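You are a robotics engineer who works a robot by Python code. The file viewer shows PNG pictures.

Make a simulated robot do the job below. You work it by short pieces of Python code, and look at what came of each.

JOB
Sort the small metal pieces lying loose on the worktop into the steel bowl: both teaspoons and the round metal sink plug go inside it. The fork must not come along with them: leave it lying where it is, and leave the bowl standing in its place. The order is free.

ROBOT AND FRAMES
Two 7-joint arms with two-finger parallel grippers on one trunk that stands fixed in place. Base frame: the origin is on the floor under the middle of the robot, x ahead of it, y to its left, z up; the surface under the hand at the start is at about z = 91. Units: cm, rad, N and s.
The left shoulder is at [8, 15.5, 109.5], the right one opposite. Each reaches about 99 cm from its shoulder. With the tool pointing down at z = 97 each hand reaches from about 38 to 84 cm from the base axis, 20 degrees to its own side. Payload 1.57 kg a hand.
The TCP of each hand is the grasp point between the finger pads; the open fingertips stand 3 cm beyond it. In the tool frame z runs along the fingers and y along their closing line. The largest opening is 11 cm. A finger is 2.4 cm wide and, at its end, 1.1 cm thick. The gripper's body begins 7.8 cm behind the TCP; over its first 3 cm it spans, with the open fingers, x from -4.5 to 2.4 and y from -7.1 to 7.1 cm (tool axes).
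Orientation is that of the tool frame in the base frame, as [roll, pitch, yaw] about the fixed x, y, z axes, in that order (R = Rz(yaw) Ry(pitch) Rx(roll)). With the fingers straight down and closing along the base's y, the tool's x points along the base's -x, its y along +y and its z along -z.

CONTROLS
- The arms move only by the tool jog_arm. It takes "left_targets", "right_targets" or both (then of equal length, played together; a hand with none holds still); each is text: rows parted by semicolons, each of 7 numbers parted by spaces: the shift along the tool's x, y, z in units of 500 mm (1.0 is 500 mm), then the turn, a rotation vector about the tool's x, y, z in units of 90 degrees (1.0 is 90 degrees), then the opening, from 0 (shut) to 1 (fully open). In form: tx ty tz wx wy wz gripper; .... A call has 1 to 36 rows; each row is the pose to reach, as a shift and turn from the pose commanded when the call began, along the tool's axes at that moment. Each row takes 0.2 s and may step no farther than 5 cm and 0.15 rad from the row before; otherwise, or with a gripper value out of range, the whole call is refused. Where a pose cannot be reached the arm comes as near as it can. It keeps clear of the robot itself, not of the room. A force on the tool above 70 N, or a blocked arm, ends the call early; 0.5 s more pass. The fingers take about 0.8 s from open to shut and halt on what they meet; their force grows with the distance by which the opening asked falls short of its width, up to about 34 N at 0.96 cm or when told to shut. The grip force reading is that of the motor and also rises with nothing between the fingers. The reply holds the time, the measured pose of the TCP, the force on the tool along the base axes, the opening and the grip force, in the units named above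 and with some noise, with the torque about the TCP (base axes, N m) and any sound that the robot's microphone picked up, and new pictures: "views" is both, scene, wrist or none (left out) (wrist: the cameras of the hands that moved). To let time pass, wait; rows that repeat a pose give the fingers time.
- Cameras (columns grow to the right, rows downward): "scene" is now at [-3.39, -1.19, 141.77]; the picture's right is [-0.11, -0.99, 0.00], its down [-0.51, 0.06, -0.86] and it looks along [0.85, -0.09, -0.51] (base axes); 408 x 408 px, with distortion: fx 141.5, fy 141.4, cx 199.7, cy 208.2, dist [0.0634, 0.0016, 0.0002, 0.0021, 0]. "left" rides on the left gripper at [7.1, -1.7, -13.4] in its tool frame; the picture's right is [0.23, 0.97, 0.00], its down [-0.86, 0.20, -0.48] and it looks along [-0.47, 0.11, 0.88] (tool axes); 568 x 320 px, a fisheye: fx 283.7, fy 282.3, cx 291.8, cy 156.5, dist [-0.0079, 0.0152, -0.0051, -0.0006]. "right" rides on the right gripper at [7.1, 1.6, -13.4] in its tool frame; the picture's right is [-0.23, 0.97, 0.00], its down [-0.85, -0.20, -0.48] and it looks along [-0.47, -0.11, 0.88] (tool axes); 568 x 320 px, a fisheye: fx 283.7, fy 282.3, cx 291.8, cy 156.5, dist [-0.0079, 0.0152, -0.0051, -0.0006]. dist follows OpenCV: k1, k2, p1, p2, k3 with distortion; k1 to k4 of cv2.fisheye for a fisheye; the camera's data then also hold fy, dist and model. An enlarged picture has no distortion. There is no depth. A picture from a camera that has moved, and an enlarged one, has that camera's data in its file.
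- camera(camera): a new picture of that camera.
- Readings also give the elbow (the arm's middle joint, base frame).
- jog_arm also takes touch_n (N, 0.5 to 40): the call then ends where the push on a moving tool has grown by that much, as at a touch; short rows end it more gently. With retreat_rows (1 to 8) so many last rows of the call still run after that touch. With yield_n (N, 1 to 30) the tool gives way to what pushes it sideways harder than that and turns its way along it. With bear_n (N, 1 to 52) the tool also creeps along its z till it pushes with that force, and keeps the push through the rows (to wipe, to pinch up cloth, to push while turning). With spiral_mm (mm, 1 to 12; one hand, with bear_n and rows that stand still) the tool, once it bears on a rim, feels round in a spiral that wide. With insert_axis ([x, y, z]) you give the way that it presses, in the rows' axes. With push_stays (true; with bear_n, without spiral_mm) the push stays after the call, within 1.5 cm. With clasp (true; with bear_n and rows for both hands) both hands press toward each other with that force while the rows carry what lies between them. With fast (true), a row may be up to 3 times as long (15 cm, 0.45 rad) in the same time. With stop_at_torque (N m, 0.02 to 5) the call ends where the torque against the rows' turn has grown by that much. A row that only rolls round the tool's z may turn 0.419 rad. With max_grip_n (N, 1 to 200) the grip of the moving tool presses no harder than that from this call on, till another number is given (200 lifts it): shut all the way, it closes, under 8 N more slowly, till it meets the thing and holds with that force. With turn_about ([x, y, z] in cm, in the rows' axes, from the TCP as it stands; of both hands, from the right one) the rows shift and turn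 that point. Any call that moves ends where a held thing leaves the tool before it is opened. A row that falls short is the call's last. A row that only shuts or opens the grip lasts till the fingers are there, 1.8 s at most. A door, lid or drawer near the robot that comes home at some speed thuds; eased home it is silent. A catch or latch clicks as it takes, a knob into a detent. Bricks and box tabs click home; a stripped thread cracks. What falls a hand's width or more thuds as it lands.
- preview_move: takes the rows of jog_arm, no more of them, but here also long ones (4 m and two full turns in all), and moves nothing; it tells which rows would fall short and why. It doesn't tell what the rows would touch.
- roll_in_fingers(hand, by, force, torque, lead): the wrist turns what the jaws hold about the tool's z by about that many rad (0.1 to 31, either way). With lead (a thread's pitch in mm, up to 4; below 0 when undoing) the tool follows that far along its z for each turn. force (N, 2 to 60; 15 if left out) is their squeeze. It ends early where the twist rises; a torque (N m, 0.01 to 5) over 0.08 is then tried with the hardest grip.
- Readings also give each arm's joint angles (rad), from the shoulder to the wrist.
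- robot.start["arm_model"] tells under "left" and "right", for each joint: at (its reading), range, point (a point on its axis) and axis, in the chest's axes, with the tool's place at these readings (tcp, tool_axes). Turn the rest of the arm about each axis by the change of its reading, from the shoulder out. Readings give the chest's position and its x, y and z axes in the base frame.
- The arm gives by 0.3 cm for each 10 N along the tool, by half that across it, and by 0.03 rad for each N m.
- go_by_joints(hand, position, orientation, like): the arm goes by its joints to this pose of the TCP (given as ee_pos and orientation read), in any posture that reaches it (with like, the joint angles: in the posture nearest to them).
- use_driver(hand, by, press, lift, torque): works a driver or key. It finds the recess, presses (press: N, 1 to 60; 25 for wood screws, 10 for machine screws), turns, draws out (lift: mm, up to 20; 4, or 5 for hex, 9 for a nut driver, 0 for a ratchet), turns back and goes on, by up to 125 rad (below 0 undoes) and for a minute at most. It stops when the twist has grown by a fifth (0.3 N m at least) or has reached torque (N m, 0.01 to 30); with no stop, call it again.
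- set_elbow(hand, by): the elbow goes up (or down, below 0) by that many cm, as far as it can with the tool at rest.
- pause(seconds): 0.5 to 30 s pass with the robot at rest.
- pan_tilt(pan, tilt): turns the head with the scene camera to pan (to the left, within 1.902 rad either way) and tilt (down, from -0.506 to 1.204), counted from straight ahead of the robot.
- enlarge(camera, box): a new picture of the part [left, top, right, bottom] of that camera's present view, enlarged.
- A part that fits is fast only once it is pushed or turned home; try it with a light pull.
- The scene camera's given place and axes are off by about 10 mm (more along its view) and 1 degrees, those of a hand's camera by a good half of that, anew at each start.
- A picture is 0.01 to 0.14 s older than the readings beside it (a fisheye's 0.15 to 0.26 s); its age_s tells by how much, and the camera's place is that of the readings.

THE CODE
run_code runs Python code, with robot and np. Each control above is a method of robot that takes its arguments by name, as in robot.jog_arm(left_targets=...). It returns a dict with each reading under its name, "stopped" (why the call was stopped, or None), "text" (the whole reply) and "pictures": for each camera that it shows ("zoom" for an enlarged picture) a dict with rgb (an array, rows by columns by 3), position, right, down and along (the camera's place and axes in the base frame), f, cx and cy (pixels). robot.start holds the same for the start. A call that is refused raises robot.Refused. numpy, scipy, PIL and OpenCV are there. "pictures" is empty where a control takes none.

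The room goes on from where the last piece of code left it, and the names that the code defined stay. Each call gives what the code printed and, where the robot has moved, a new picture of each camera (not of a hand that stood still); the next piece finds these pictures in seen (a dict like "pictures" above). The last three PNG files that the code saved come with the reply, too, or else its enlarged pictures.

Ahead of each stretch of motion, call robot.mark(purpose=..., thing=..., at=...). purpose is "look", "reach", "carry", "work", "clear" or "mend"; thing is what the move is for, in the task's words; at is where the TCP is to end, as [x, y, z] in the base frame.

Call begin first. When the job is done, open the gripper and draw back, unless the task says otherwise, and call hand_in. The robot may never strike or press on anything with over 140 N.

Request:
begin()

```text
The code runs in /workdir/runs/start0.
time: 0.0
left_ee_pos: [55.07, 11.54, 125.96]
left_orientation: [-3.141, -0.001, 3.141]
left_contact_force: [-0.6, -0.7, 0.1]
left_torque: [-0.01, 0.0, 0.01]
left_width: 10.99
left_finger_force: 0.0
left_joint angles: [-0.255, 0.237, -0.044, 1.367, -0.147, 1.569, 0.215]
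left_elbow: [20.54, 18.37, 146.58]
right_ee_pos: [43.28, -27.44, 125.15]
right_orientation: [-3.141, -0.002, 3.141]
right_contact_force: [0.5, -0.7, 0.5]
right_torque: [-0.03, 0.0, -0.01]
right_width: 10.98
right_finger_force: 0.1
right_joint angles: [0.134, -0.087, -0.017, 1.712, -0.161, 1.491, -0.141]
right_elbow: [8.58, -21.84, 148.59]
chest position: [8.29, 0.0, 109.4]
chest axes: [[1.0, 0.0004, -0.0025], [-0.0004, 1.0, 0.0003], [0.0025, -0.0003, 1.0]]
head pan, tilt: [-0.112, 0.536]
at 0 s; pictures: scene, right, left
```

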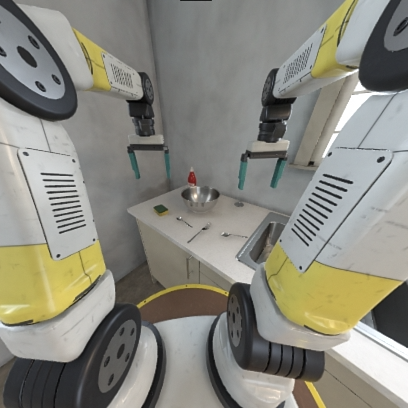

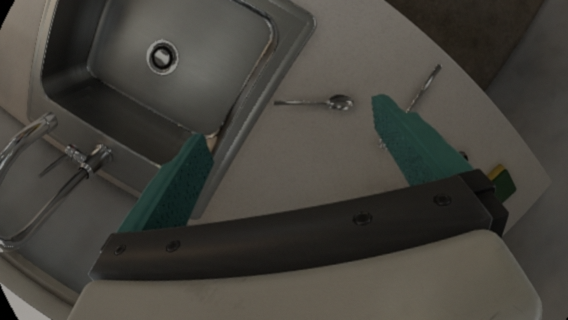

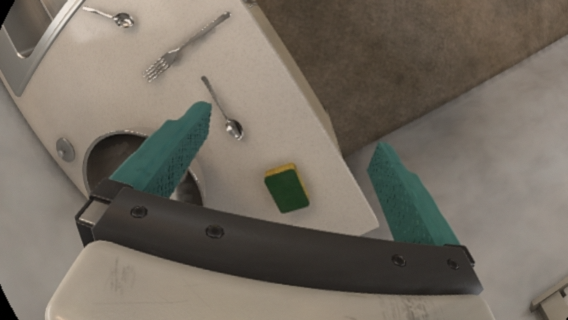

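```python
from PIL import Image
import cv2
s=robot.start
print(s.keys())
for k,p in s['pictures'].items():
    print(k,{a:b for a,b in p.items() if a!='rgb'})
print(s['arm_model'])
z=robot.enlarge(camera='scene',box=[140,160,280,270]); 
zs=z['pictures']['zoom']; print({a:b for a,b in zs.items() if a!='rgb'}, zs['rgb'].shape)
Image.fromarray(zs['rgb']).save('a.png')
z=robot.enlarge(camera='left',box=[30,0,310,220]); 
zl=z['pictures']['zoom']; print({a:b for a,b in zl.items() if a!='rgb'}, zl['rgb'].shape)
Image.fromarray(zl['rgb']).save('b.png')
z=robot.enlarge(camera='right',box=[250,30,470,180]); 
zr=z['pictures']['zoom']; print({a:b for a,b in zr.items() if a!='rgb'}, zr['rgb'].shape)
Image.fromarray(zr['rgb']).save('c.png')
```

```text
dict_keys(['stopped', 'text', 'time', 'left_ee_pos', 'left_orientation', 'left_contact_force', 'left_torque', 'left_width', 'left_finger_force', 'left_joint angles', 'left_elbow', 'right_ee_pos', 'right_orientation', 'right_contact_force', 'right_torque', 'right_width', 'right_finger_force', 'right_joint angles', 'right_elbow', 'chest position', 'chest axes', 'head pan, tilt', 'pictures', 'arm_model'])
scene {'position': array([ -3.39,  -1.19, 141.77]), 'right': array([-0.1105, -0.9939,  0.    ]), 'down': array([-0.5101,  0.0567, -0.8583]), 'along': array([ 0.853 , -0.0948, -0.5132]), 'f': 141.5, 'cx': 199.7, 'cy': 208.2, 'fy': 141.4, 'dist': array([0.0634, 0.0016, 0.0002, 0.0021, 0.    ]), 'model': 'radial', 'age_s': 0.055}
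right {'position': array([ 36.24, -25.8 , 138.34]), 'right': array([ 2.257e-01,  9.742e-01, -9.000e-04]), 'down': array([ 0.856 , -0.1978,  0.4776]), 'along': array([ 0.4651, -0.1085, -0.8786]), 'f': 283.7, 'cx': 291.8, 'cy': 156.5, 'fy': 282.3, 'dist': array([-0.0079,  0.0152, -0.0051, -0.0006]), 'model': 'fisheye', 'age_s': 0.244}
left {'position': array([ 48.02,   9.71, 139.54]), 'right': array([-2.275e-01,  9.738e-01,  1.000e-04]), 'down': array([0.8555, 0.1998, 0.4777]), 'along': array([ 0.4652,  0.1088, -0.8785]), 'f': 283.7, 'cx': 291.8, 'cy': 156.5, 'fy': 282.3, 'dist': array([-0.0079,  0.0152, -0.0051, -0.0006]), 'model': 'fisheye', 'age_s': 0.19}
{'left': {'at': [-0.25447, 0.23771, -0.04433, 1.36677, -0.14661, 1.5694, 0.21415], 'range': [[-2.25147, 2.25147], [-1.46608, 2.05949], [-2.56563, 2.56563], [0.03491, 2.56563], [-2.86234, 2.86234], [-2.00713, 2.00713], [-3.00197, 3.00197]], 'point': [[-0.24, 13.14, -14.78], [-0.28, 15.53, 0.03], [2.38, 16.67, 11.43], [12.23, 18.41, 37.29], [23.22, 16.6, 41.13], [46.33, 11.58, 41.2], [46.36, 11.58, 34.2]], 'axis': [[-0.0025, 0.1596, 0.9872], [0.2522, 0.9554, -0.1538], [-0.2255, -0.0966, -0.9694], [0.2103, 0.9668, -0.1452], [-0.9772, 0.2121, -0.0028], [0.2121, 0.9772, 0.0009], [-0.0043, 0.0, 1.0]], 'slides': [False, False, False, False, False, False, False], 'tcp': [46.43, 11.58, 16.9], 'tool_axes': [[-1.0, -0.0004, -0.0043], [-0.0004, 1.0, 0.0], [0.0043, 0.0, -1.0]]}, 'right': {'at': [0.13526, -0.08674, -0.01728, 1.71269, -0.15987, 1.49069, -0.14207], 'range': [[-2.25147, 2.25147], [-1.46608, 2.05949], [-2.56563, 2.56563], [0.03491, 2.56563], [-2.86234, 2.86234], [-2.00713, 2.00713], [-3.00197, 3.00197]], 'point': [[-0.24, -13.08, -14.77], [-0.28, -15.47, 0.04], [-1.32, -17.19, 11.63], [0.05, -21.86, 38.92], [11.24, -24.07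, 41.87], [34.58, -27.4, 40.07], [34.61, -27.4, 33.07]], 'axis': [[0.0025, 0.159, -0.9873], [0.1344, 0.9783, 0.1579], [-0.0884, -0.1469, 0.9852], [0.1514, 0.9756, 0.159], [0.9871, -0.1408, -0.076], [0.1412, 0.99, 0.0002], [0.004, -0.0003, -1.0]], 'slides': [False, False, False, False, False, False, False], 'tcp': [34.68, -27.41, 15.77], 'tool_axes': [[-1.0, -0.0004, -0.004], [-0.0004, 1.0, -0.0003], [0.004, -0.0003, -1.0]]}}
{'position': array([ -3.39,  -1.19, 141.77]), 'right': array([-0.1105, -0.9939,  0.    ]), 'down': array([-0.5101,  0.0567, -0.8583]), 'along': array([ 0.853 , -0.0948, -0.5132]), 'f': 419.6, 'cx': 175.4, 'cy': 184.3, 'age_s': 0.055} (408, 408, 3)
{'position': array([ 48.02,   9.71, 139.54]), 'right': array([-2.275e-01,  9.738e-01,  1.000e-04]), 'down': array([0.8555, 0.1998, 0.4777]), 'along': array([ 0.4652,  0.1088, -0.8785]), 'f': 343.5, 'cx': 543.1, 'cy': 390.2, 'age_s': 0.19} (568, 568, 3)
{'position': array([ 36.24, -25.8 , 138.34]), 'right': array([ 2.257e-01,  9.742e-01, -9.000e-04]), 'down': array([ 0.856 , -0.1978,  0.4776]), 'along': array([ 0.4651, -0.1085, -0.8786]), 'f': 596.8, 'cx': 95.0, 'cy': 423.7, 'age_s': 0.244} (568, 568, 3)
at 0 s; pictures: a.png, b.png, c.png
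```

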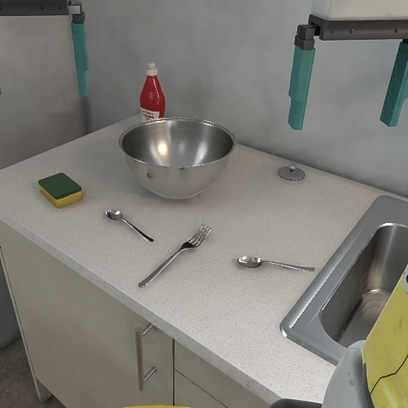

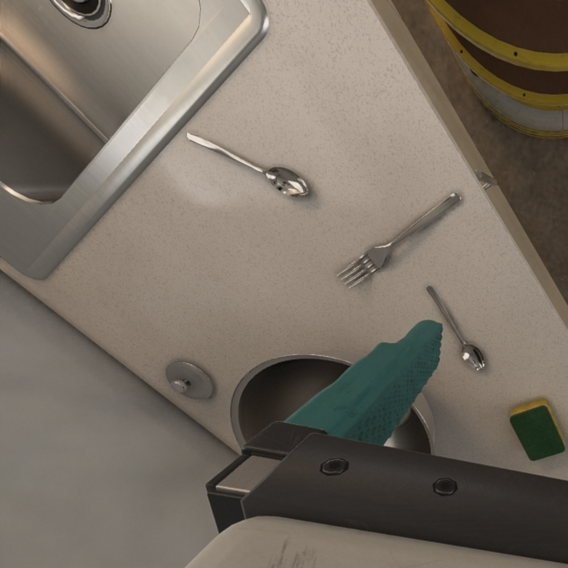

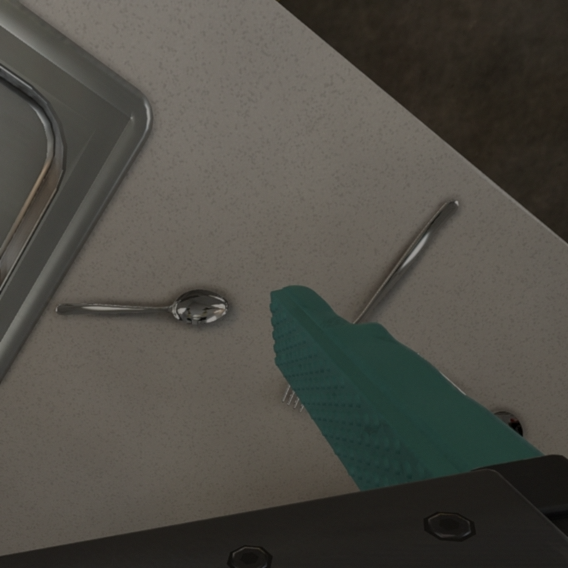

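```python
def ray(p,u,v):
    if 'model' in p and p.get('dist') is not None:
        K=np.array([[p['f'],0,p['cx']],[0,p.get('fy',p['f']),p['cy']],[0,0,1]])
        pt=np.array([[[u,v]]],float)
        if p['model']=='fisheye': x,y=cv2.fisheye.undistortPoints(pt,K,np.array(p['dist']))[0,0]
        else: x,y=cv2.undistortPoints(pt,K,np.array(p['dist']))[0,0]
    else:
        x=(u-p['cx'])/p['f']; y=(v-p['cy'])/p['f']
    d=x*np.array(p['right'])+y*np.array(p['down'])+np.array(p['along'])
    return np.array(p['position'],float), d/np.linalg.norm(d)
def onz(p,u,v,z):
    o,d=ray(p,u,v); return o+d*(z-o[2])/d[2]
def tri(*obs):
    A=np.zeros((3,3));b=np.zeros(3);rs=[]
    for p,u,v in obs:
        o,d=ray(p,u,v);M=np.eye(3)-np.outer(d,d);A+=M;b+=M@o;rs.append((o,M))
    X=np.linalg.solve(A,b)
    return X.round(2),[round(float(np.linalg.norm(M@(X-o))),2) for o,M in rs]
def proj(p,X):
    d=np.array(X,float)-p['position']; c=np.array([d@p['right'],d@p['down'],d@p['along']])
    if 'model' in p and p.get('dist') is not None:
        K=np.array([[p['f'],0,p['cx']],[0,p.get('fy',p['f']),p['cy']],[0,0,1]])
        if p['model']=='fisheye': return cv2.fisheye.projectPoints(c.reshape(1,1,3),np.zeros(3),np.zeros(3),K,np.array(p['dist']))[0][0,0]
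        return cv2.projectPoints(c.reshape(1,1,3),np.zeros(3),np.zeros(3),K,np.array(p['dist']))[0][0,0]
    return np.array([p['cx']+p['f']*c[0]/c[2],p['cy']+p['f']*c[1]/c[2]])
np.set_printoptions(precision=2,suppress=True)
print('spoonR handle',tri((zs,314,269),(zl,188,135),(zr,57,309)), tri((zl,188,135),(zr,57,309)))
print('spoonR tip',tri((zs,237,260),(zl,309,191),(zr,229,307)),tri((zl,309,191),(zr,229,307)))
print('fork handle',tri((zs,140,286),(zl,460,196),(zr,457,202)),tri((zl,460,196),(zr,457,202)))
print('spoonL handle',tri((zs,153,241),(zl,429,287)))
print('spoonL tip',tri((zs,107,211),(zl,481,371)))
print('plug',tri((zs,291,174),(zl,190,380)))
for n,(u,v) in dict(sRh=(188,135),sRt=(309,191),f=(460,196),ft=(343,282),sLh=(429,287),sLt=(481,371),plug=(190,380)).items(): print(n,onz(zl,u,v,91.3))
z1=robot.enlarge(camera='scene',box=[205,170,273,238])['pictures']['zoom']
Image.fromarray(z1['rgb']).resize((816,816),Image.LANCZOS).save('a.png')
z2=robot.enlarge(camera='left',box=[40,125,90,175])['pictures']['zoom']
Image.fromarray(z2['rgb']).save('b.png')
z3=robot.enlarge(camera='scene',box=[165,162,233,230])['pictures']['zoom']
Image.fromarray(z3['rgb']).resize((816,816),Image.LANCZOS).save('c.png')
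```

```text
spoonR handle (array([ 50.6 , -32.4 ,  89.83]), [0.06, 0.05, 0.05]) (array([ 50.59, -32.44,  89.82]), [0.04, 0.04])
spoonR tip (array([ 53.23, -18.59,  90.95]), [0.13, 0.08, 0.05]) (array([ 53.25, -18.53,  90.88]), [0.0, 0.0])
fork handle (array([49.36, -0.7 , 90.28]), [0.29, 0.26, 0.27]) (array([49.39, -0.52, 90.19]), [0.21, 0.21])
spoonL handle (array([61.91, -3.86, 89.69]), [0.16, 0.16])
spoonL tip (array([73.19,  5.34, 89.89]), [0.07, 0.07])
plug (array([ 85.95, -40.82,  89.2 ]), [0.08, 0.08])
sRh [ 50.55 -31.21  91.3 ]
sRt [ 53.2  -18.29  91.3 ]
f [49.56 -0.36 91.3 ]
ft [ 63.41 -14.73  91.3 ]
sLh [61.41 -3.26 91.3 ]
sLt [72.45  5.53 91.3 ]
plug [ 84.42 -38.82  91.3 ]
at 0 s; pictures: a.png, b.png, c.png
```

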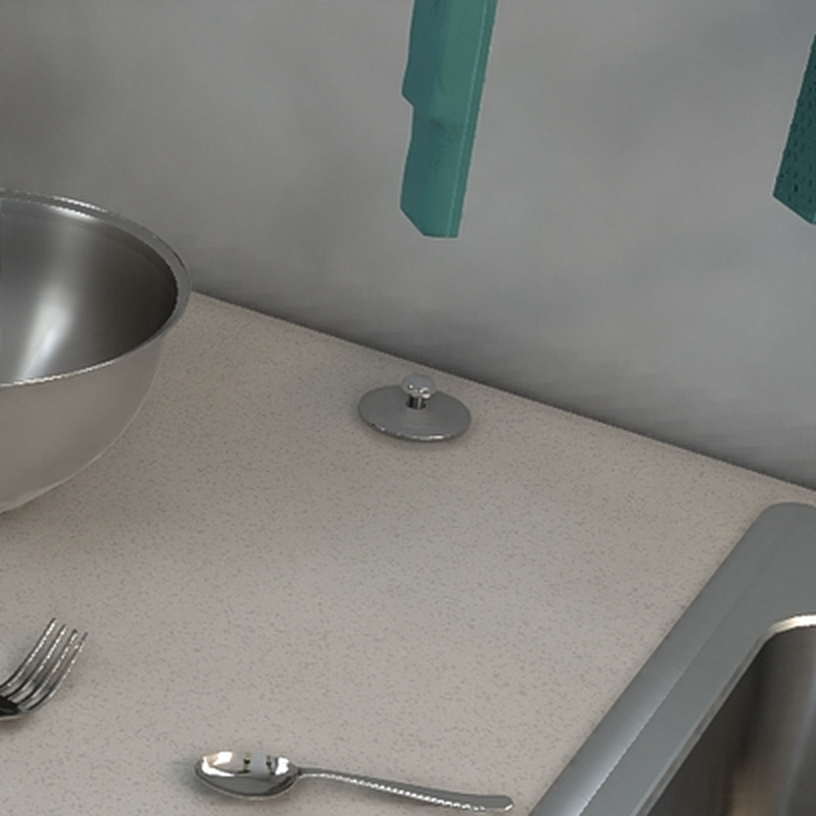

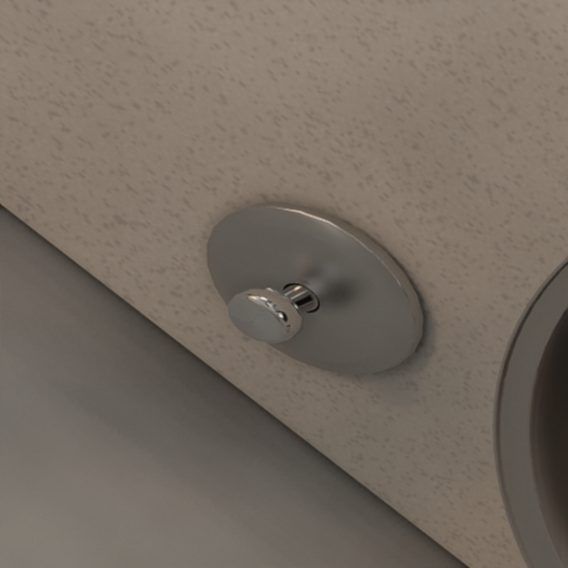

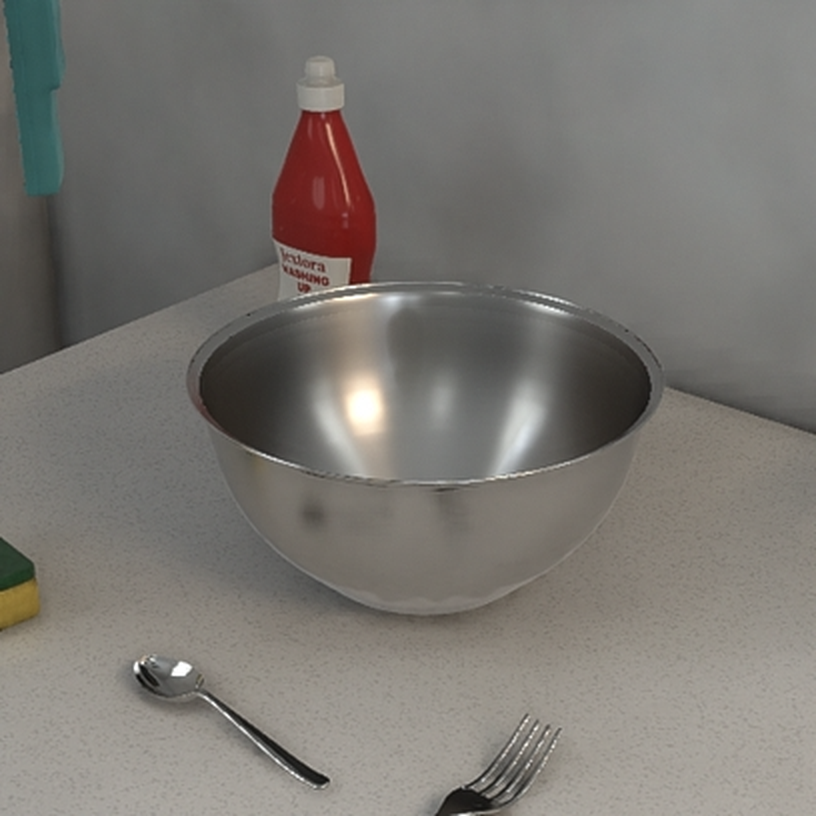

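```python
from scipy.optimize import least_squares
print('knob top',tri((z1,419/2,381/2),(z2,258,318)))
print('stem base',tri((z1,416.5/2,405/2),(z2,304,299)))
for Z in (89.3,90,91):
    print(Z,'wall',onz(z1,195/2,291/2,Z),onz(z1,815/2,492/2,Z),onz(z2,0,205,Z),onz(z2,468,567,Z), onz(zl,0,270,Z))
    print(' plug edges',onz(z1,359/2,409/2,Z+.5),onz(z1,471/2,417/2,Z+.5),onz(z2,210,235,Z+.5),onz(z2,422,345,Z+.5))
rim3=[(186,378),(205,340),(250,312),(320,292),(430,282),(520,290),(600,312),(650,348),(665,385),(645,425),(600,454),(530,478),(440,489),(350,482),(270,460),(215,428)]
rimL=[(231,410),(240,381),(270,361),(310,355),(345,361),(428,403),(436,440),(238,444)]
def res(q):
    r=[]
    for u,v in rim3:
        X=onz(z3,u/2,v/2,q[2]); r.append(np.hypot(*(X[:2]-q[:2]))-q[3])
    for u,v in rimL:
        X=onz(zl,u,v,q[2]); r.append(np.hypot(*(X[:2]-q[:2]))-q[3])
    return r
o=least_squares(res,[80,-10,100,12]);print(o.x,np.array(o.fun))
print('bowl front bottom',onz(z3,425/2,614/2,90))
print('bottle top ray', [onz(z3,320/2,60/2,h) for h in (108,112,115)])
print('front edge',onz(zl,372,0,90),onz(zl,567,330,90),onz(zr,278,0,90),onz(zr,567,243,90))
print('sink edge',onz(zl,268,30,90),onz(zl,50,275,90),onz(zr,150,130,90),onz(zr,0,380,90))
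```

```text
knob top (array([ 85.97, -40.82,  91.6 ]), [0.0, 0.0])
stem base (array([ 86.26, -41.02,  89.69]), [0.03, 0.03])
89.3 wall [104.98 -31.41  89.3 ] [ 74.39 -60.73  89.3 ] [ 84.9  -51.01  89.3 ] [ 98.39 -37.98  89.3 ] [ 73.27 -62.39  89.3 ]
 plug edges [ 86.02 -37.23  89.8 ] [ 84.27 -43.79  89.8 ] [ 84.11 -43.49  89.8 ] [ 87.24 -37.07  89.8 ]
90 wall [103.53 -31.    90.  ] [ 73.35 -59.93  90.  ] [ 84.38 -50.17  90.  ] [ 97.69 -37.31  90.  ] [ 72.91 -61.38  90.  ]
 plug edges [ 84.81 -36.75  90.5 ] [ 83.09 -43.22  90.5 ] [ 83.61 -42.74  90.5 ] [ 86.69 -36.42  90.5 ]
91 wall [101.47 -30.43  91.  ] [ 71.87 -58.8   91.  ] [ 83.65 -48.96  91.  ] [ 96.68 -36.36  91.  ] [ 72.41 -59.95  91.  ]
 plug edges [ 83.09 -36.05  91.5 ] [ 81.4 -42.4  91.5] [ 82.88 -41.67  91.5 ] [ 85.9  -35.47  91.5 ]
[ 82.54 -11.08 101.8   13.38] [-0.3  -0.08 -0.02 -0.16 -0.1   0.02  0.24  0.03 -0.02 -0.05 -0.08  0.09
  0.17 -0.07 -0.36 -0.52 -0.02  0.   -0.23 -0.26 -0.27  1.52  0.2   0.23]
bowl front bottom [ 76.05 -10.49  90.  ]
bottle top ray [array([124.97,  -8.19, 108.  ]), array([109.77,  -7.36, 112.  ]), array([ 98.37,  -6.74, 115.  ])]
front edge [ 34.31 -11.32  90.  ] [63.44 17.   90.  ] [ 33.33 -12.68  90.  ] [54.39  8.28 90.  ]
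sink edge [ 39.05 -21.91  90.  ] [ 72.1  -54.96  90.  ] [ 39.05 -22.39  90.  ] [ 55.64 -38.98  90.  ]
at 0 s; pictures: none, as the robot has not moved
```

```python
from scipy.spatial.transform import Rotation as Rot, Slerp
from scipy.interpolate import CubicSpline, PchipInterpolator
state={h:dict(p=np.array(s[h+'_ee_pos']),R=Rot.from_euler('xyz',s[h+'_orientation']),g=1.0) for h in('left','right')}
R0=Rot.from_matrix(np.diag([-1.,1,-1]))
def ori(yaw,pitch=0,roll=0):
    # yaw: heading of tool -x ; pitch>0: fingers point forward along the heading; roll about heading
    return Rot.from_euler('z',yaw,degrees=True)*Rot.from_euler('x',roll,degrees=True)*Rot.from_euler('y',-pitch,degrees=True)*R0
def upd(r):
    for h in('left','right'):
        if h+'_ee_pos' in r:
            state[h]['p']=np.array(r[h+'_ee_pos']); state[h]['R']=Rot.from_euler('xyz',r[h+'_orientation'])
def row(h,p,R,g):
    st=state[h]; t=st['R'].inv().apply(np.array(p)-st['p'])/50; w=(st['R'].inv()*R).as_rotvec()/(np.pi/2)
    return ' '.join('%.5f'%x for x in (*t,*w,min(1,max(0,g))))
def path(h,wps,step=3.5,astep=0.12,n=None):
    st=state[h]
    P=[st['p']]+[np.array(w[0],float) for w in wps]; Rs=[st['R']]+[w[1] for w in wps]; G=[st['g']]+[w[2] for w in wps]
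    L=[max(np.linalg.norm(P[i+1]-P[i])/step,(Rs[i].inv()*Rs[i+1]).magnitude()/astep,0.3) for i in range(len(wps))]
    T=np.r_[0,np.cumsum(L)]
    fp=PchipInterpolator(T,np.array(P)); fg=PchipInterpolator(T,G); fr=Slerp(T,Rot.concatenate(Rs))
    if n is None: n=int(np.ceil(T[-1]+1.5))
    v=np.ones(n)
    if n>=5: v[0]=v[-1]=0.45; v[1]=v[-2]=0.85
    tt=np.minimum(np.cumsum(v)/v.sum()*T[-1],T[-1])
    return [(fp(t),fr(t),float(fg(t))) for t in tt]
def rows(h,ps): return '; '.join(row(h,*q) for q in ps)
def show(r,h):
    print('stopped:',r['stopped'],'| t',r.get('time'),'| pos',r[h+'_ee_pos'],'ori',r[h+'_orientation'],'F',r[h+'_contact_force'],'w',r[h+'_width'],'grip',r[h+'_finger_force'],'q',r[h+'_joint angles'],'elbow',r[h+'_elbow'])
def run(h,ps,**kw):
    r=robot.jog_arm(**{h+'_targets':rows(h,ps)},**kw); upd(r); state[h]['g']=ps[-1][2]; show(r,h); return r
def prev(h,ps):
    r=robot.preview_move(**{h+'_targets':rows(h,ps)}); print(r['text']); return r
prev('right',[((52,-25.3,101),ori(79),.4),((52,-25.3,93),ori(79),.4),((56,-23,110),ori(79),0),((81,-11,110),ori(30,15),0),((81.5,-11,96),ori(30,15),0),((80,-13,110),ori(0,20),0),((80,-35,104),ori(-45,32),.4),((85,-40,93.5),ori(-45,32),.4)])
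prev('left',[((62,-3.5,101),ori(39,35),.3),((65,-1,93),ori(39,35),.3),((64,-1,110),ori(39,35),0),((81,-11,110),ori(0,30),0),((81,-11,96),ori(0,30),0)])
print('faucet',onz(s['pictures']['right'],100,157,92))
a=robot.enlarge(camera='scene',box=[225,110,310,195])['pictures']['zoom'];Image.fromarray(a['rgb']).resize((816,816),Image.LANCZOS).save('a.png')
b=robot.enlarge(camera='scene',box=[110,105,190,185])['pictures']['zoom'];Image.fromarray(b['rgb']).resize((816,816),Image.LANCZOS).save('b.png')
c=robot.enlarge(camera='scene',box=[215,218,251,254])['pictures']['zoom'];Image.fromarray(c['rgb']).resize((816,816),Image.LANCZOS).save('c.png')
```

```text
every row is in reach
every row is in reach
faucet [ 51.33 -72.91  92.  ]
at 0 s; pictures: scene, a.png, b.png, c.png
```

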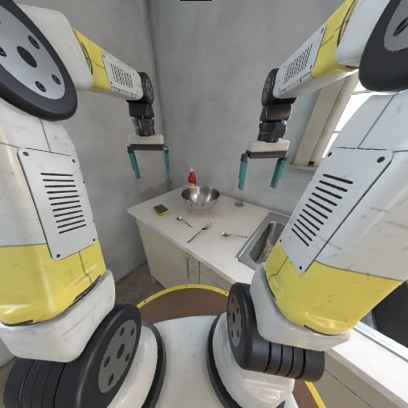

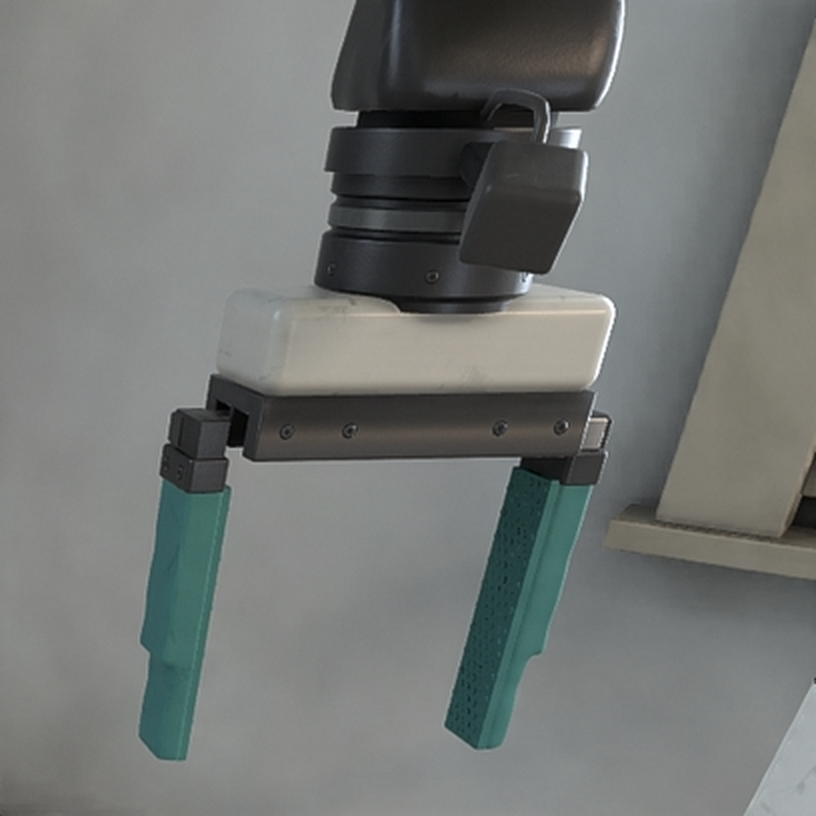

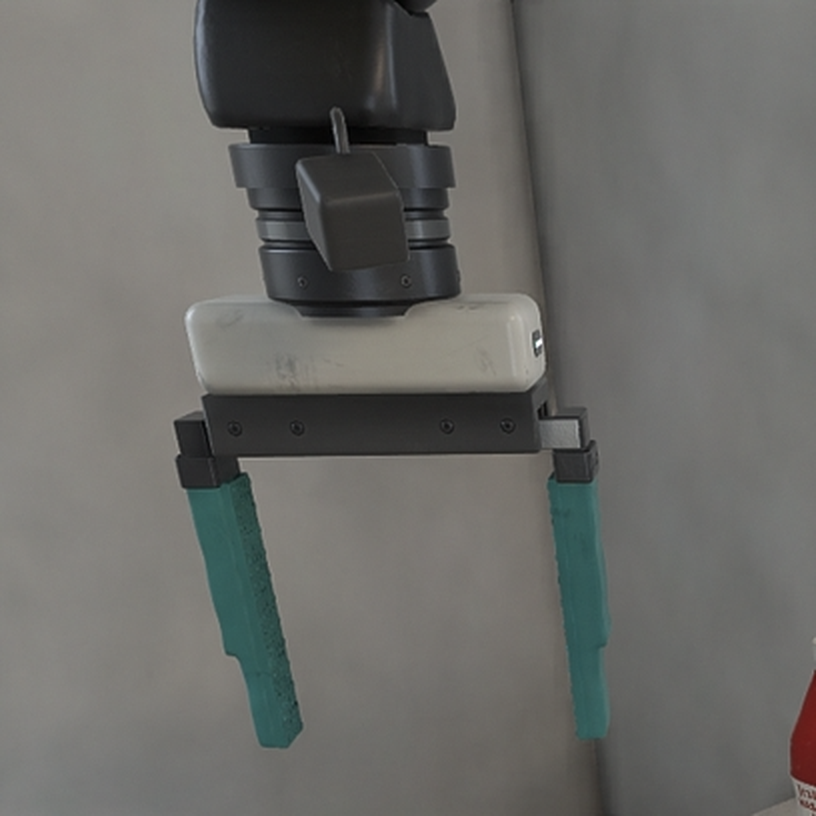

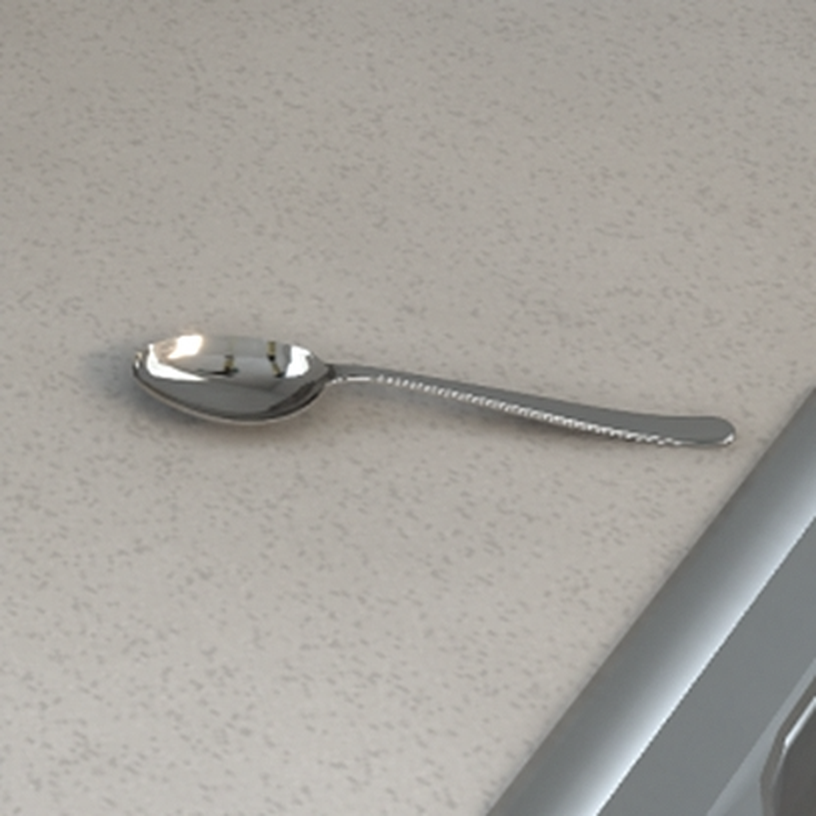

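```python
robot.mark(purpose='reach',thing='teaspoon by the sink',at=[52,-25.2,93.5])
r=run('right',path('right',[((51,-25.5,106),ori(72),.4),((52,-25.2,99),ori(79),.32)],step=3.2,astep=.115))
pr1=robot.camera(camera='right')['pictures']['right']
zr1=robot.enlarge(camera='right',box=[190,0,410,220])['pictures']['zoom'];Image.fromarray(zr1['rgb']).save('a.png')
```

```text
stopped: None | t 4.2 | pos [51.93, -25.09, 98.9] ori [3.139, 0.003, -1.76] F [0.4, -0.2, 0.4] w 3.68 grip 0.1 q [0.183, 0.321, 0.019, 1.997, -0.225, 0.81, -1.391] elbow [23.8, -24.03, 144.58]
at 4 s; pictures: scene, right, a.png
```

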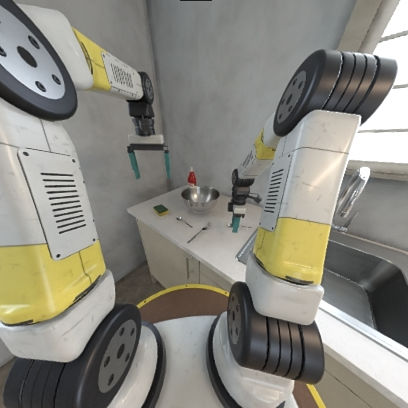

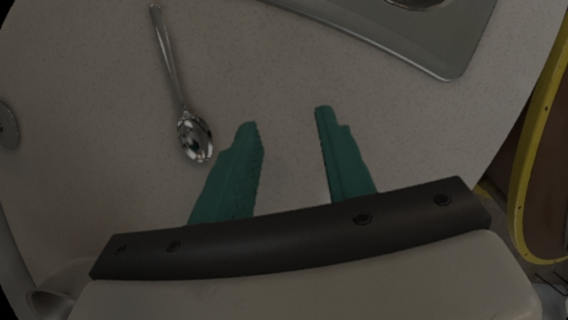

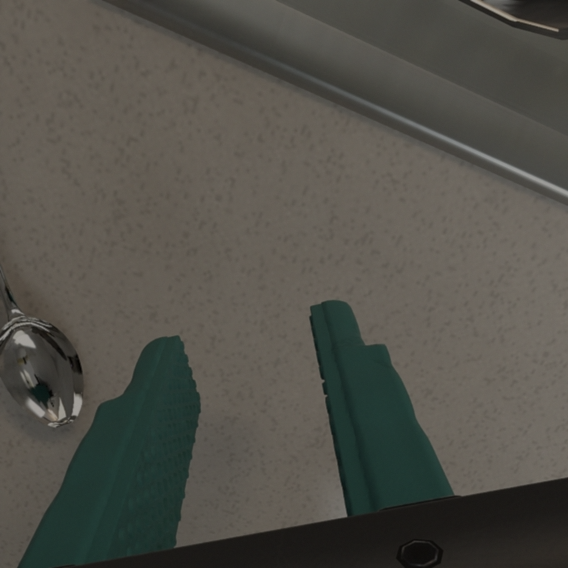

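```python
print({a:b for a,b in pr1.items() if a!='rgb'})
print('now raw',onz(pr1,154,5,90),onz(pr1,202,163,91))
p0=s['pictures']['right'];print('start raw R',onz(p0,274,102,90),onz(p0,353,103,91))
p0=s['pictures']['left'];print('start raw L',onz(p0,83,8,90),onz(p0,135,24,91))
p0=s['pictures']['scene'];print('start raw S',onz(p0,248,237,90),onz(p0,221,234,91))
print('zoom now',onz(zr1,62,427,91))
print(proj(pr1,[50.6,-32.4,89.8]),proj(pr1,[53.2,-18.6,90.9]))
st=state['right']
for y in(-1.84,1.84): print(proj(pr1,st['p']+st['R'].apply([1.2,y,3])))
a=robot.enlarge(camera='scene',box=[180,180,270,270])['pictures']['zoom'];Image.fromarray(a['rgb']).resize((816,816),Image.LANCZOS).save('a.png')
print(r['text'])
```

```text
{'position': array([ 49.09, -31.94, 112.3 ]), 'right': array([-0.91,  0.41,  0.  ]), 'down': array([0.36, 0.8 , 0.48]), 'along': array([ 0.19,  0.44, -0.88]), 'f': 283.7, 'cx': 291.8, 'cy': 156.5, 'fy': 282.3, 'dist': array([-0.01,  0.02, -0.01, -0.  ]), 'model': 'fisheye', 'age_s': 0.243}
now raw [ 58.46 -38.11  90.  ] [ 61.41 -24.    91.  ]
start raw R [ 50.32 -32.35  90.  ] [ 53.2  -18.67  91.  ]
start raw L [ 50.77 -32.35  90.  ] [ 53.4  -18.26  91.  ]
start raw S [ 50.42 -32.77  90.  ] [ 53.04 -18.9   91.  ]
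zoom now [ 61.23 -23.98  91.  ]
[270.91  18.49] [310.02 177.88]
[261.62 124.81]
[319.47 112.29]
time: 4.2
left_ee_pos: [55.11, 11.51, 126.01]
left_orientation: [3.141, -0.003, 3.141]
left_contact_force: [1.2, -0.1, 0.8]
left_torque: [0.02, 0.0, -0.03]
left_width: 10.99
left_finger_force: 0.1
left_joint angles: [-0.255, 0.237, -0.044, 1.365, -0.147, 1.573, 0.215]
left_elbow: [20.54, 18.37, 146.58]
right_ee_pos: [51.93, -25.09, 98.9]
right_orientation: [3.139, 0.003, -1.76]
right_contact_force: [0.4, -0.2, 0.4]
right_torque: [0.0, -0.03, -0.03]
right_width: 3.68
right_finger_force: 0.1
right_joint angles: [0.183, 0.321, 0.019, 1.997, -0.225, 0.81, -1.391]
right_elbow: [23.8, -24.03, 144.58]
right joints allow a turn about the tool's z of: [5.585, -2.443]
chest position: [8.34, 0.0, 109.39]
chest axes: [[1.0, 0.0, -0.003], [0.0, 1.0, 0.0003], [0.003, -0.0003, 1.0]]
head pan, tilt: [-0.112, 0.536]
at 4 s; pictures: a.png
```

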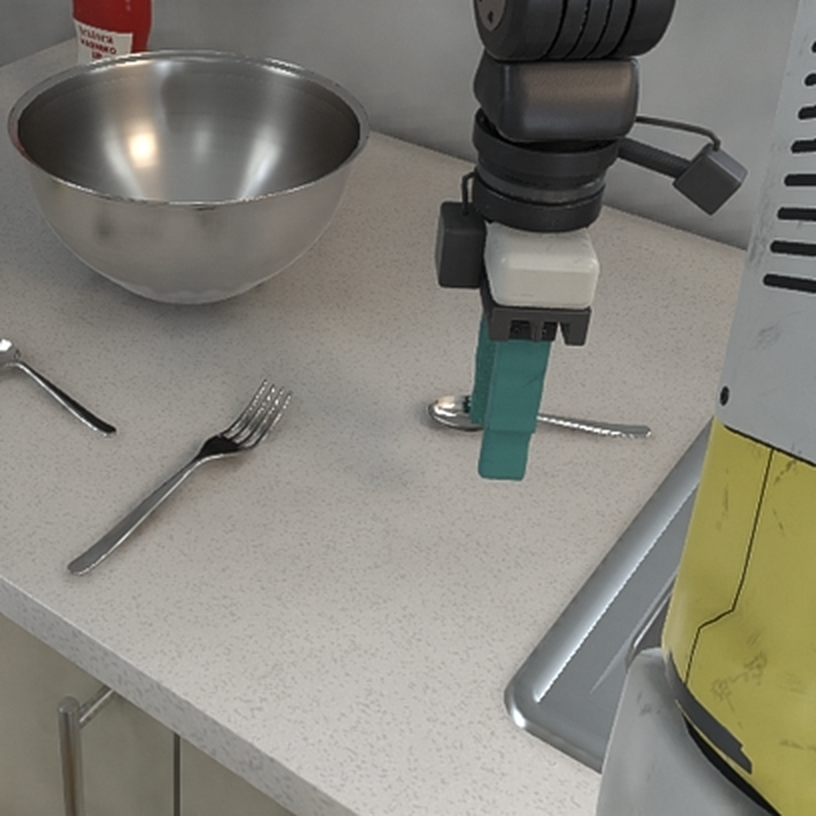

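```python
print('spoonR now',onz(a,651/2,432/2,90),onz(a,428/2,409/2,91))
print(tri((a,651/2,432/2),(pr1,154,5)),tri((a,428/2,409/2),(zr1,62,427)))
zs2=robot.enlarge(camera='scene',box=[140,160,280,270])['pictures']['zoom']
Image.fromarray(np.hstack([zs['rgb'],zs2['rgb']])).resize((1632,816),Image.LANCZOS).save('a.png')
zl2=robot.enlarge(camera='left',box=[30,0,310,220])['pictures']['zoom']
Image.fromarray(np.hstack([zl['rgb'],zl2['rgb']])).save('b.png')
zr2=robot.enlarge(camera='right',box=[100,0,280,180])['pictures']['zoom'];Image.fromarray(zr2['rgb']).save('c.png')
```

```text
spoonR now [ 57.84 -37.98  90.  ] [ 60.48 -24.09  91.  ]
(array([ 58.71, -38.39,  89.3 ]), [0.1, 0.1]) (array([ 61.09, -24.11,  90.8 ]), [0.27, 0.27])
at 4 s; pictures: a.png, b.png, c.png
```

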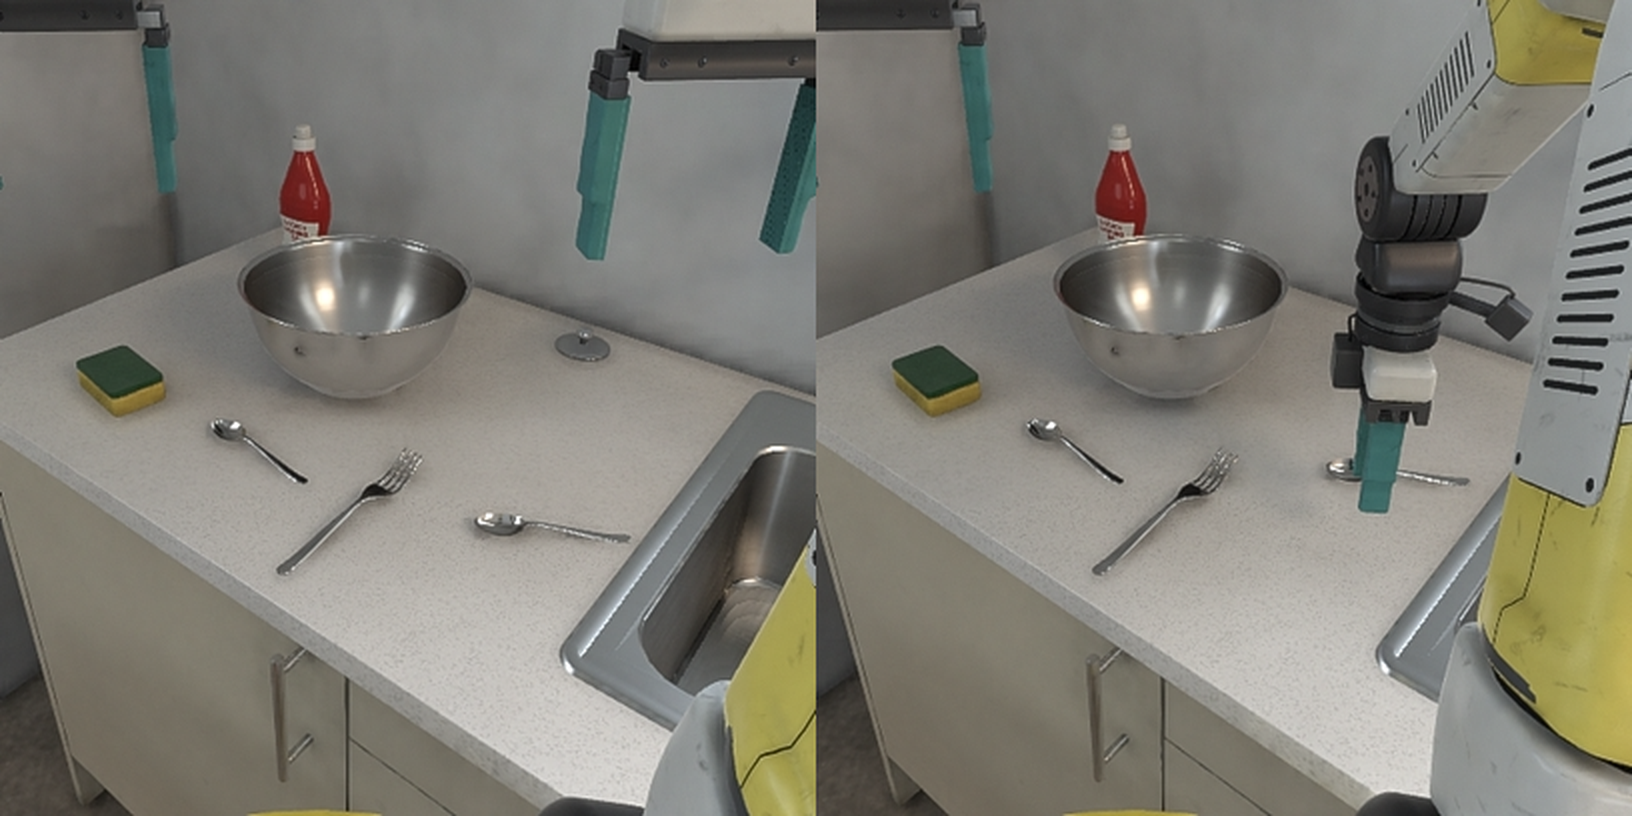

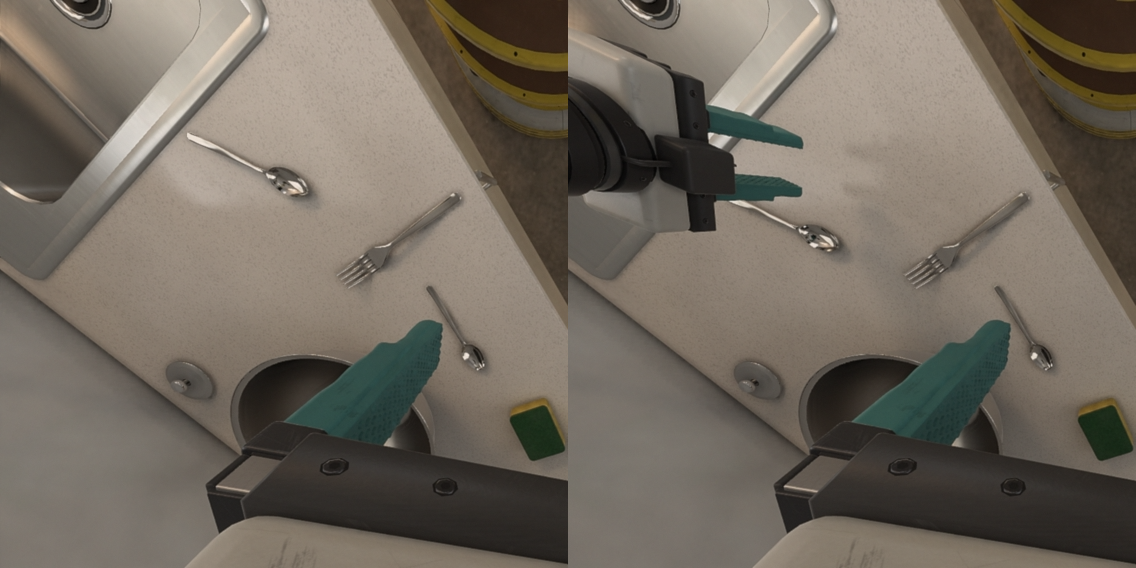

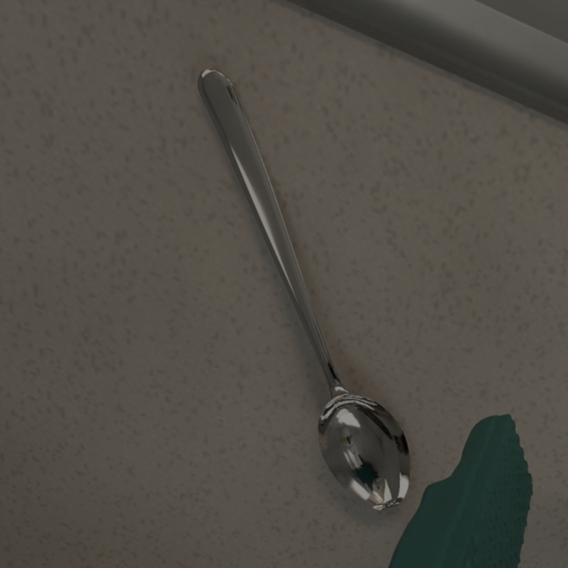

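```python
print(tri((a,428/2,409/2),(zr2,388,510),(zl2,840-568,246)))
print(tri((a,651/2,432/2),(zr2,209,70)))
print('neck',tri((zr2,337,388),(zl2,797-568,229)))
H=onz(zr2,209,70,89.8);Tp=onz(zr2,388,510,90.8);d=(Tp-H)[:2];Ls=np.linalg.norm(d);d/=Ls;yaw=np.degrees(np.arctan2(d[1],d[0]));G=H[:2]+7.2*d
print(H,Tp,Ls,yaw,G)
robot.mark(purpose='reach',thing='teaspoon by the sink',at=[G[0],G[1],93])
r=run('right',path('right',[((G[0],G[1],95.5),ori(yaw),.32)],step=2.8))
pr2=robot.camera(camera='right')['pictures']['right']
zr3=robot.enlarge(camera='right',box=[190,0,410,220])['pictures']['zoom'];Image.fromarray(zr3['rgb']).save('a.png')
```

```text
(array([ 61.03, -24.06,  90.77]), [0.25, 0.3, 0.13])
(array([ 58.8 , -38.49,  89.21]), [0.06, 0.06])
neck (array([ 60.03, -28.82,  91.11]), [0.08, 0.08])
[ 58.58 -38.27  89.8 ] [ 61.34 -23.89  90.8 ] 14.637813578920468 79.1431473481116 [ 59.94 -31.2 ]
stopped: None | t 5.8 | pos [60.02, -31.28, 95.73] ori [-3.14, -0.003, -1.763] F [0.4, 0.9, -0.3] w 3.68 grip 0.1 q [0.269, 0.546, 0.012, 1.691, -0.216, 0.869, -1.504] elbow [31.09, -27.13, 139.31]
at 6 s; pictures: scene, right, a.png
```

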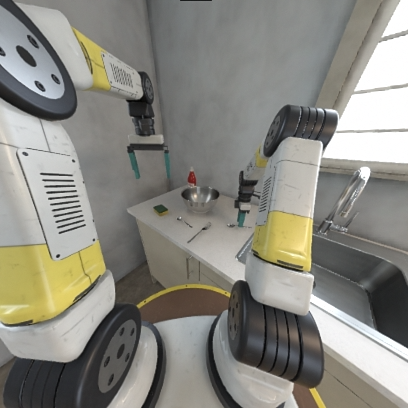

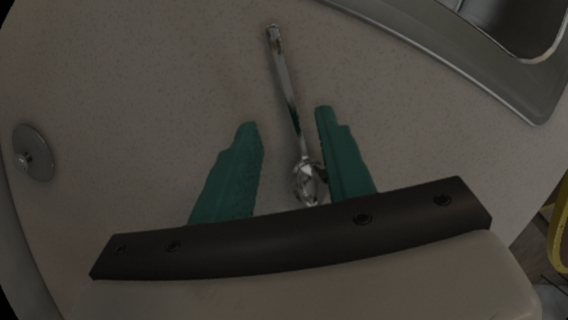

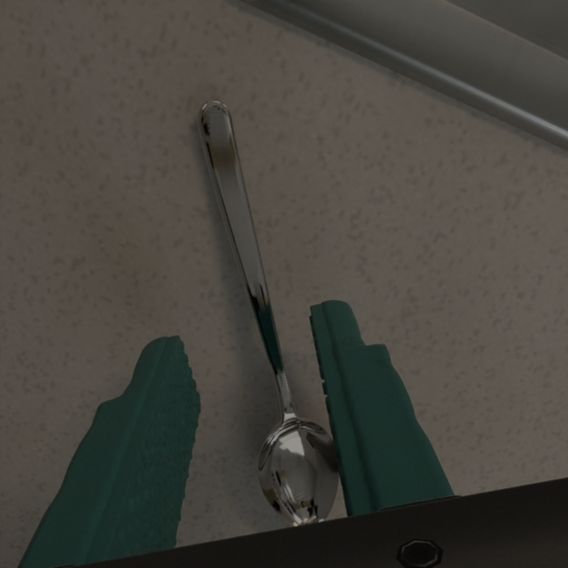

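```python
print('handle',tri((zr2,209,70),(zr3,212,101)))
print('neck',tri((zr2,338,390),(zr3,290,416)))
st=state['right']
for y in(-1.84,1.84): print(proj(zr3,st['p']+st['R'].apply([1.2,y,3])),proj(zr3,st['p']+st['R'].apply([-1.2,y,3])))
for Z in(89.5,90,90.5,91): print(Z,proj(zr3,[*st['p'][:2],Z]))
zp=robot.enlarge(camera='right',box=[0,115,75,190])['pictures']['zoom'];Image.fromarray(zp['rgb']).save('a.png')
```

```text
handle (array([ 58.5 , -38.14,  90.08]), [0.06, 0.06])
neck (array([ 60.15, -28.73,  91.16]), [0.05, 0.05])
[190.22 343.33] [212.23 415.66]
[318.01 315.62] [332.64 391.22]
89.5 [262.94 328.48]
90 [262.96 333.88]
90.5 [262.98 339.51]
91 [263.01 345.39]
at 6 s; pictures: a.png
```

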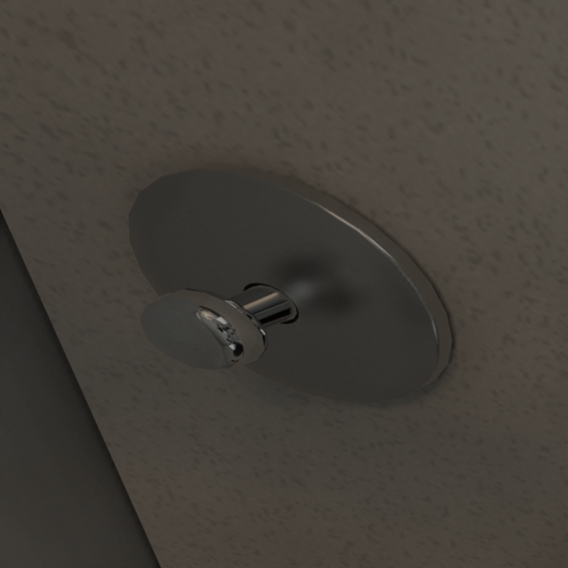

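```python
print('plug knob',tri((z1,419/2,381/2),(z2,258,318),(zp,183,330)),'stem',tri((z1,416.5/2,405/2),(z2,304,299),(zp,271,303)))
G2=st['p'][:2]+st['R'].apply([0,0.3,0])[:2]
ps=[((*G2,z_),ori(yaw),.32) for z_ in (94.8,94.0,93.6,93.3,93.05,92.8,92.6,92.4,92.2,92.0)]
r=run('right',ps,touch_n=3); print(r['text'])
```

```text
plug knob (array([ 85.54, -40.35,  92.35]), [0.47, 0.22, 0.6]) stem (array([ 85.59, -40.3 ,  90.67]), [0.58, 0.22, 0.63])
stopped: stopped in row 3 (right hand): the force on the tool changed by as much as was asked; the commanded pose now lies on the row's line, as far along as the tool got | t 7.3 | pos [59.63, -31.15, 94.02] ori [-3.141, 0.004, -1.759] F [0.2, 0.5, -0.6] w 3.67 grip 0.1 q [0.279, 0.562, 0.014, 1.717, -0.215, 0.827, -1.506] elbow [31.26, -26.75, 139.41]
time: 7.3
left_ee_pos: [55.11, 11.49, 126.01]
left_orientation: [3.141, -0.003, 3.141]
left_contact_force: [-0.5, 0.6, -0.4]
left_torque: [-0.01, 0.04, 0.02]
left_width: 10.99
left_finger_force: 0.0
left_joint angles: [-0.255, 0.237, -0.044, 1.365, -0.147, 1.573, 0.215]
left_elbow: [20.68, 18.24, 146.87]
right_ee_pos: [59.63, -31.15, 94.02]
right_orientation: [-3.141, 0.004, -1.759]
right_contact_force: [0.2, 0.5, -0.6]
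right_torque: [-0.01, -0.02, -0.04]
right_width: 3.67
right_finger_force: 0.1
right_joint angles: [0.279, 0.562, 0.014, 1.717, -0.215, 0.827, -1.506]
right_elbow: [31.26, -26.75, 139.41]
right joints allow a turn about the tool's z of: [5.585, -2.094]
chest position: [8.4, -0.01, 109.46]
chest axes: [[1.0, 0.0, -0.0032], [0.0, 1.0, 0.0005], [0.0032, -0.0005, 1.0]]
head pan, tilt: [-0.112, 0.536]
stopped in row 3 (right hand): the force on the tool changed by as much as was asked; the commanded pose now lies on the row's line, as far along as the tool got
at 7 s; pictures: scene, right
```

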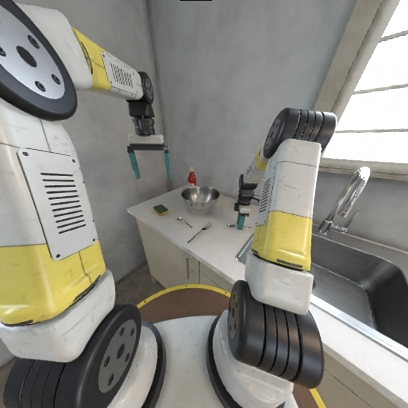

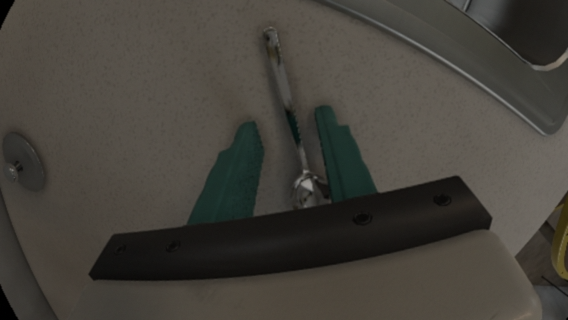

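```python
pl=robot.camera(camera='left')['pictures']['left']
u,v=proj(pl,[59.6,-31.1,91]);print(u,v)
b=robot.enlarge(camera='left',box=[int(u-35),max(0,int(v-35)),int(u+35),max(0,int(v-35))+70])['pictures']['zoom'];Image.fromarray(b['rgb']).save('a.png')
c=robot.enlarge(camera='scene',box=[220,205,258,243])['pictures']['zoom'];Image.fromarray(c['rgb']).resize((816,816),Image.LANCZOS).save('b.png')
zr4=robot.enlarge(camera='right',box=[190,0,410,220])['pictures']['zoom'];Image.fromarray((np.clip(zr4['rgb']*1.8,0,255)).astype('uint8')).save('c.png')
```

```text
81.56969741996417 50.41756774201352
at 7 s; pictures: a.png, b.png, c.png
```

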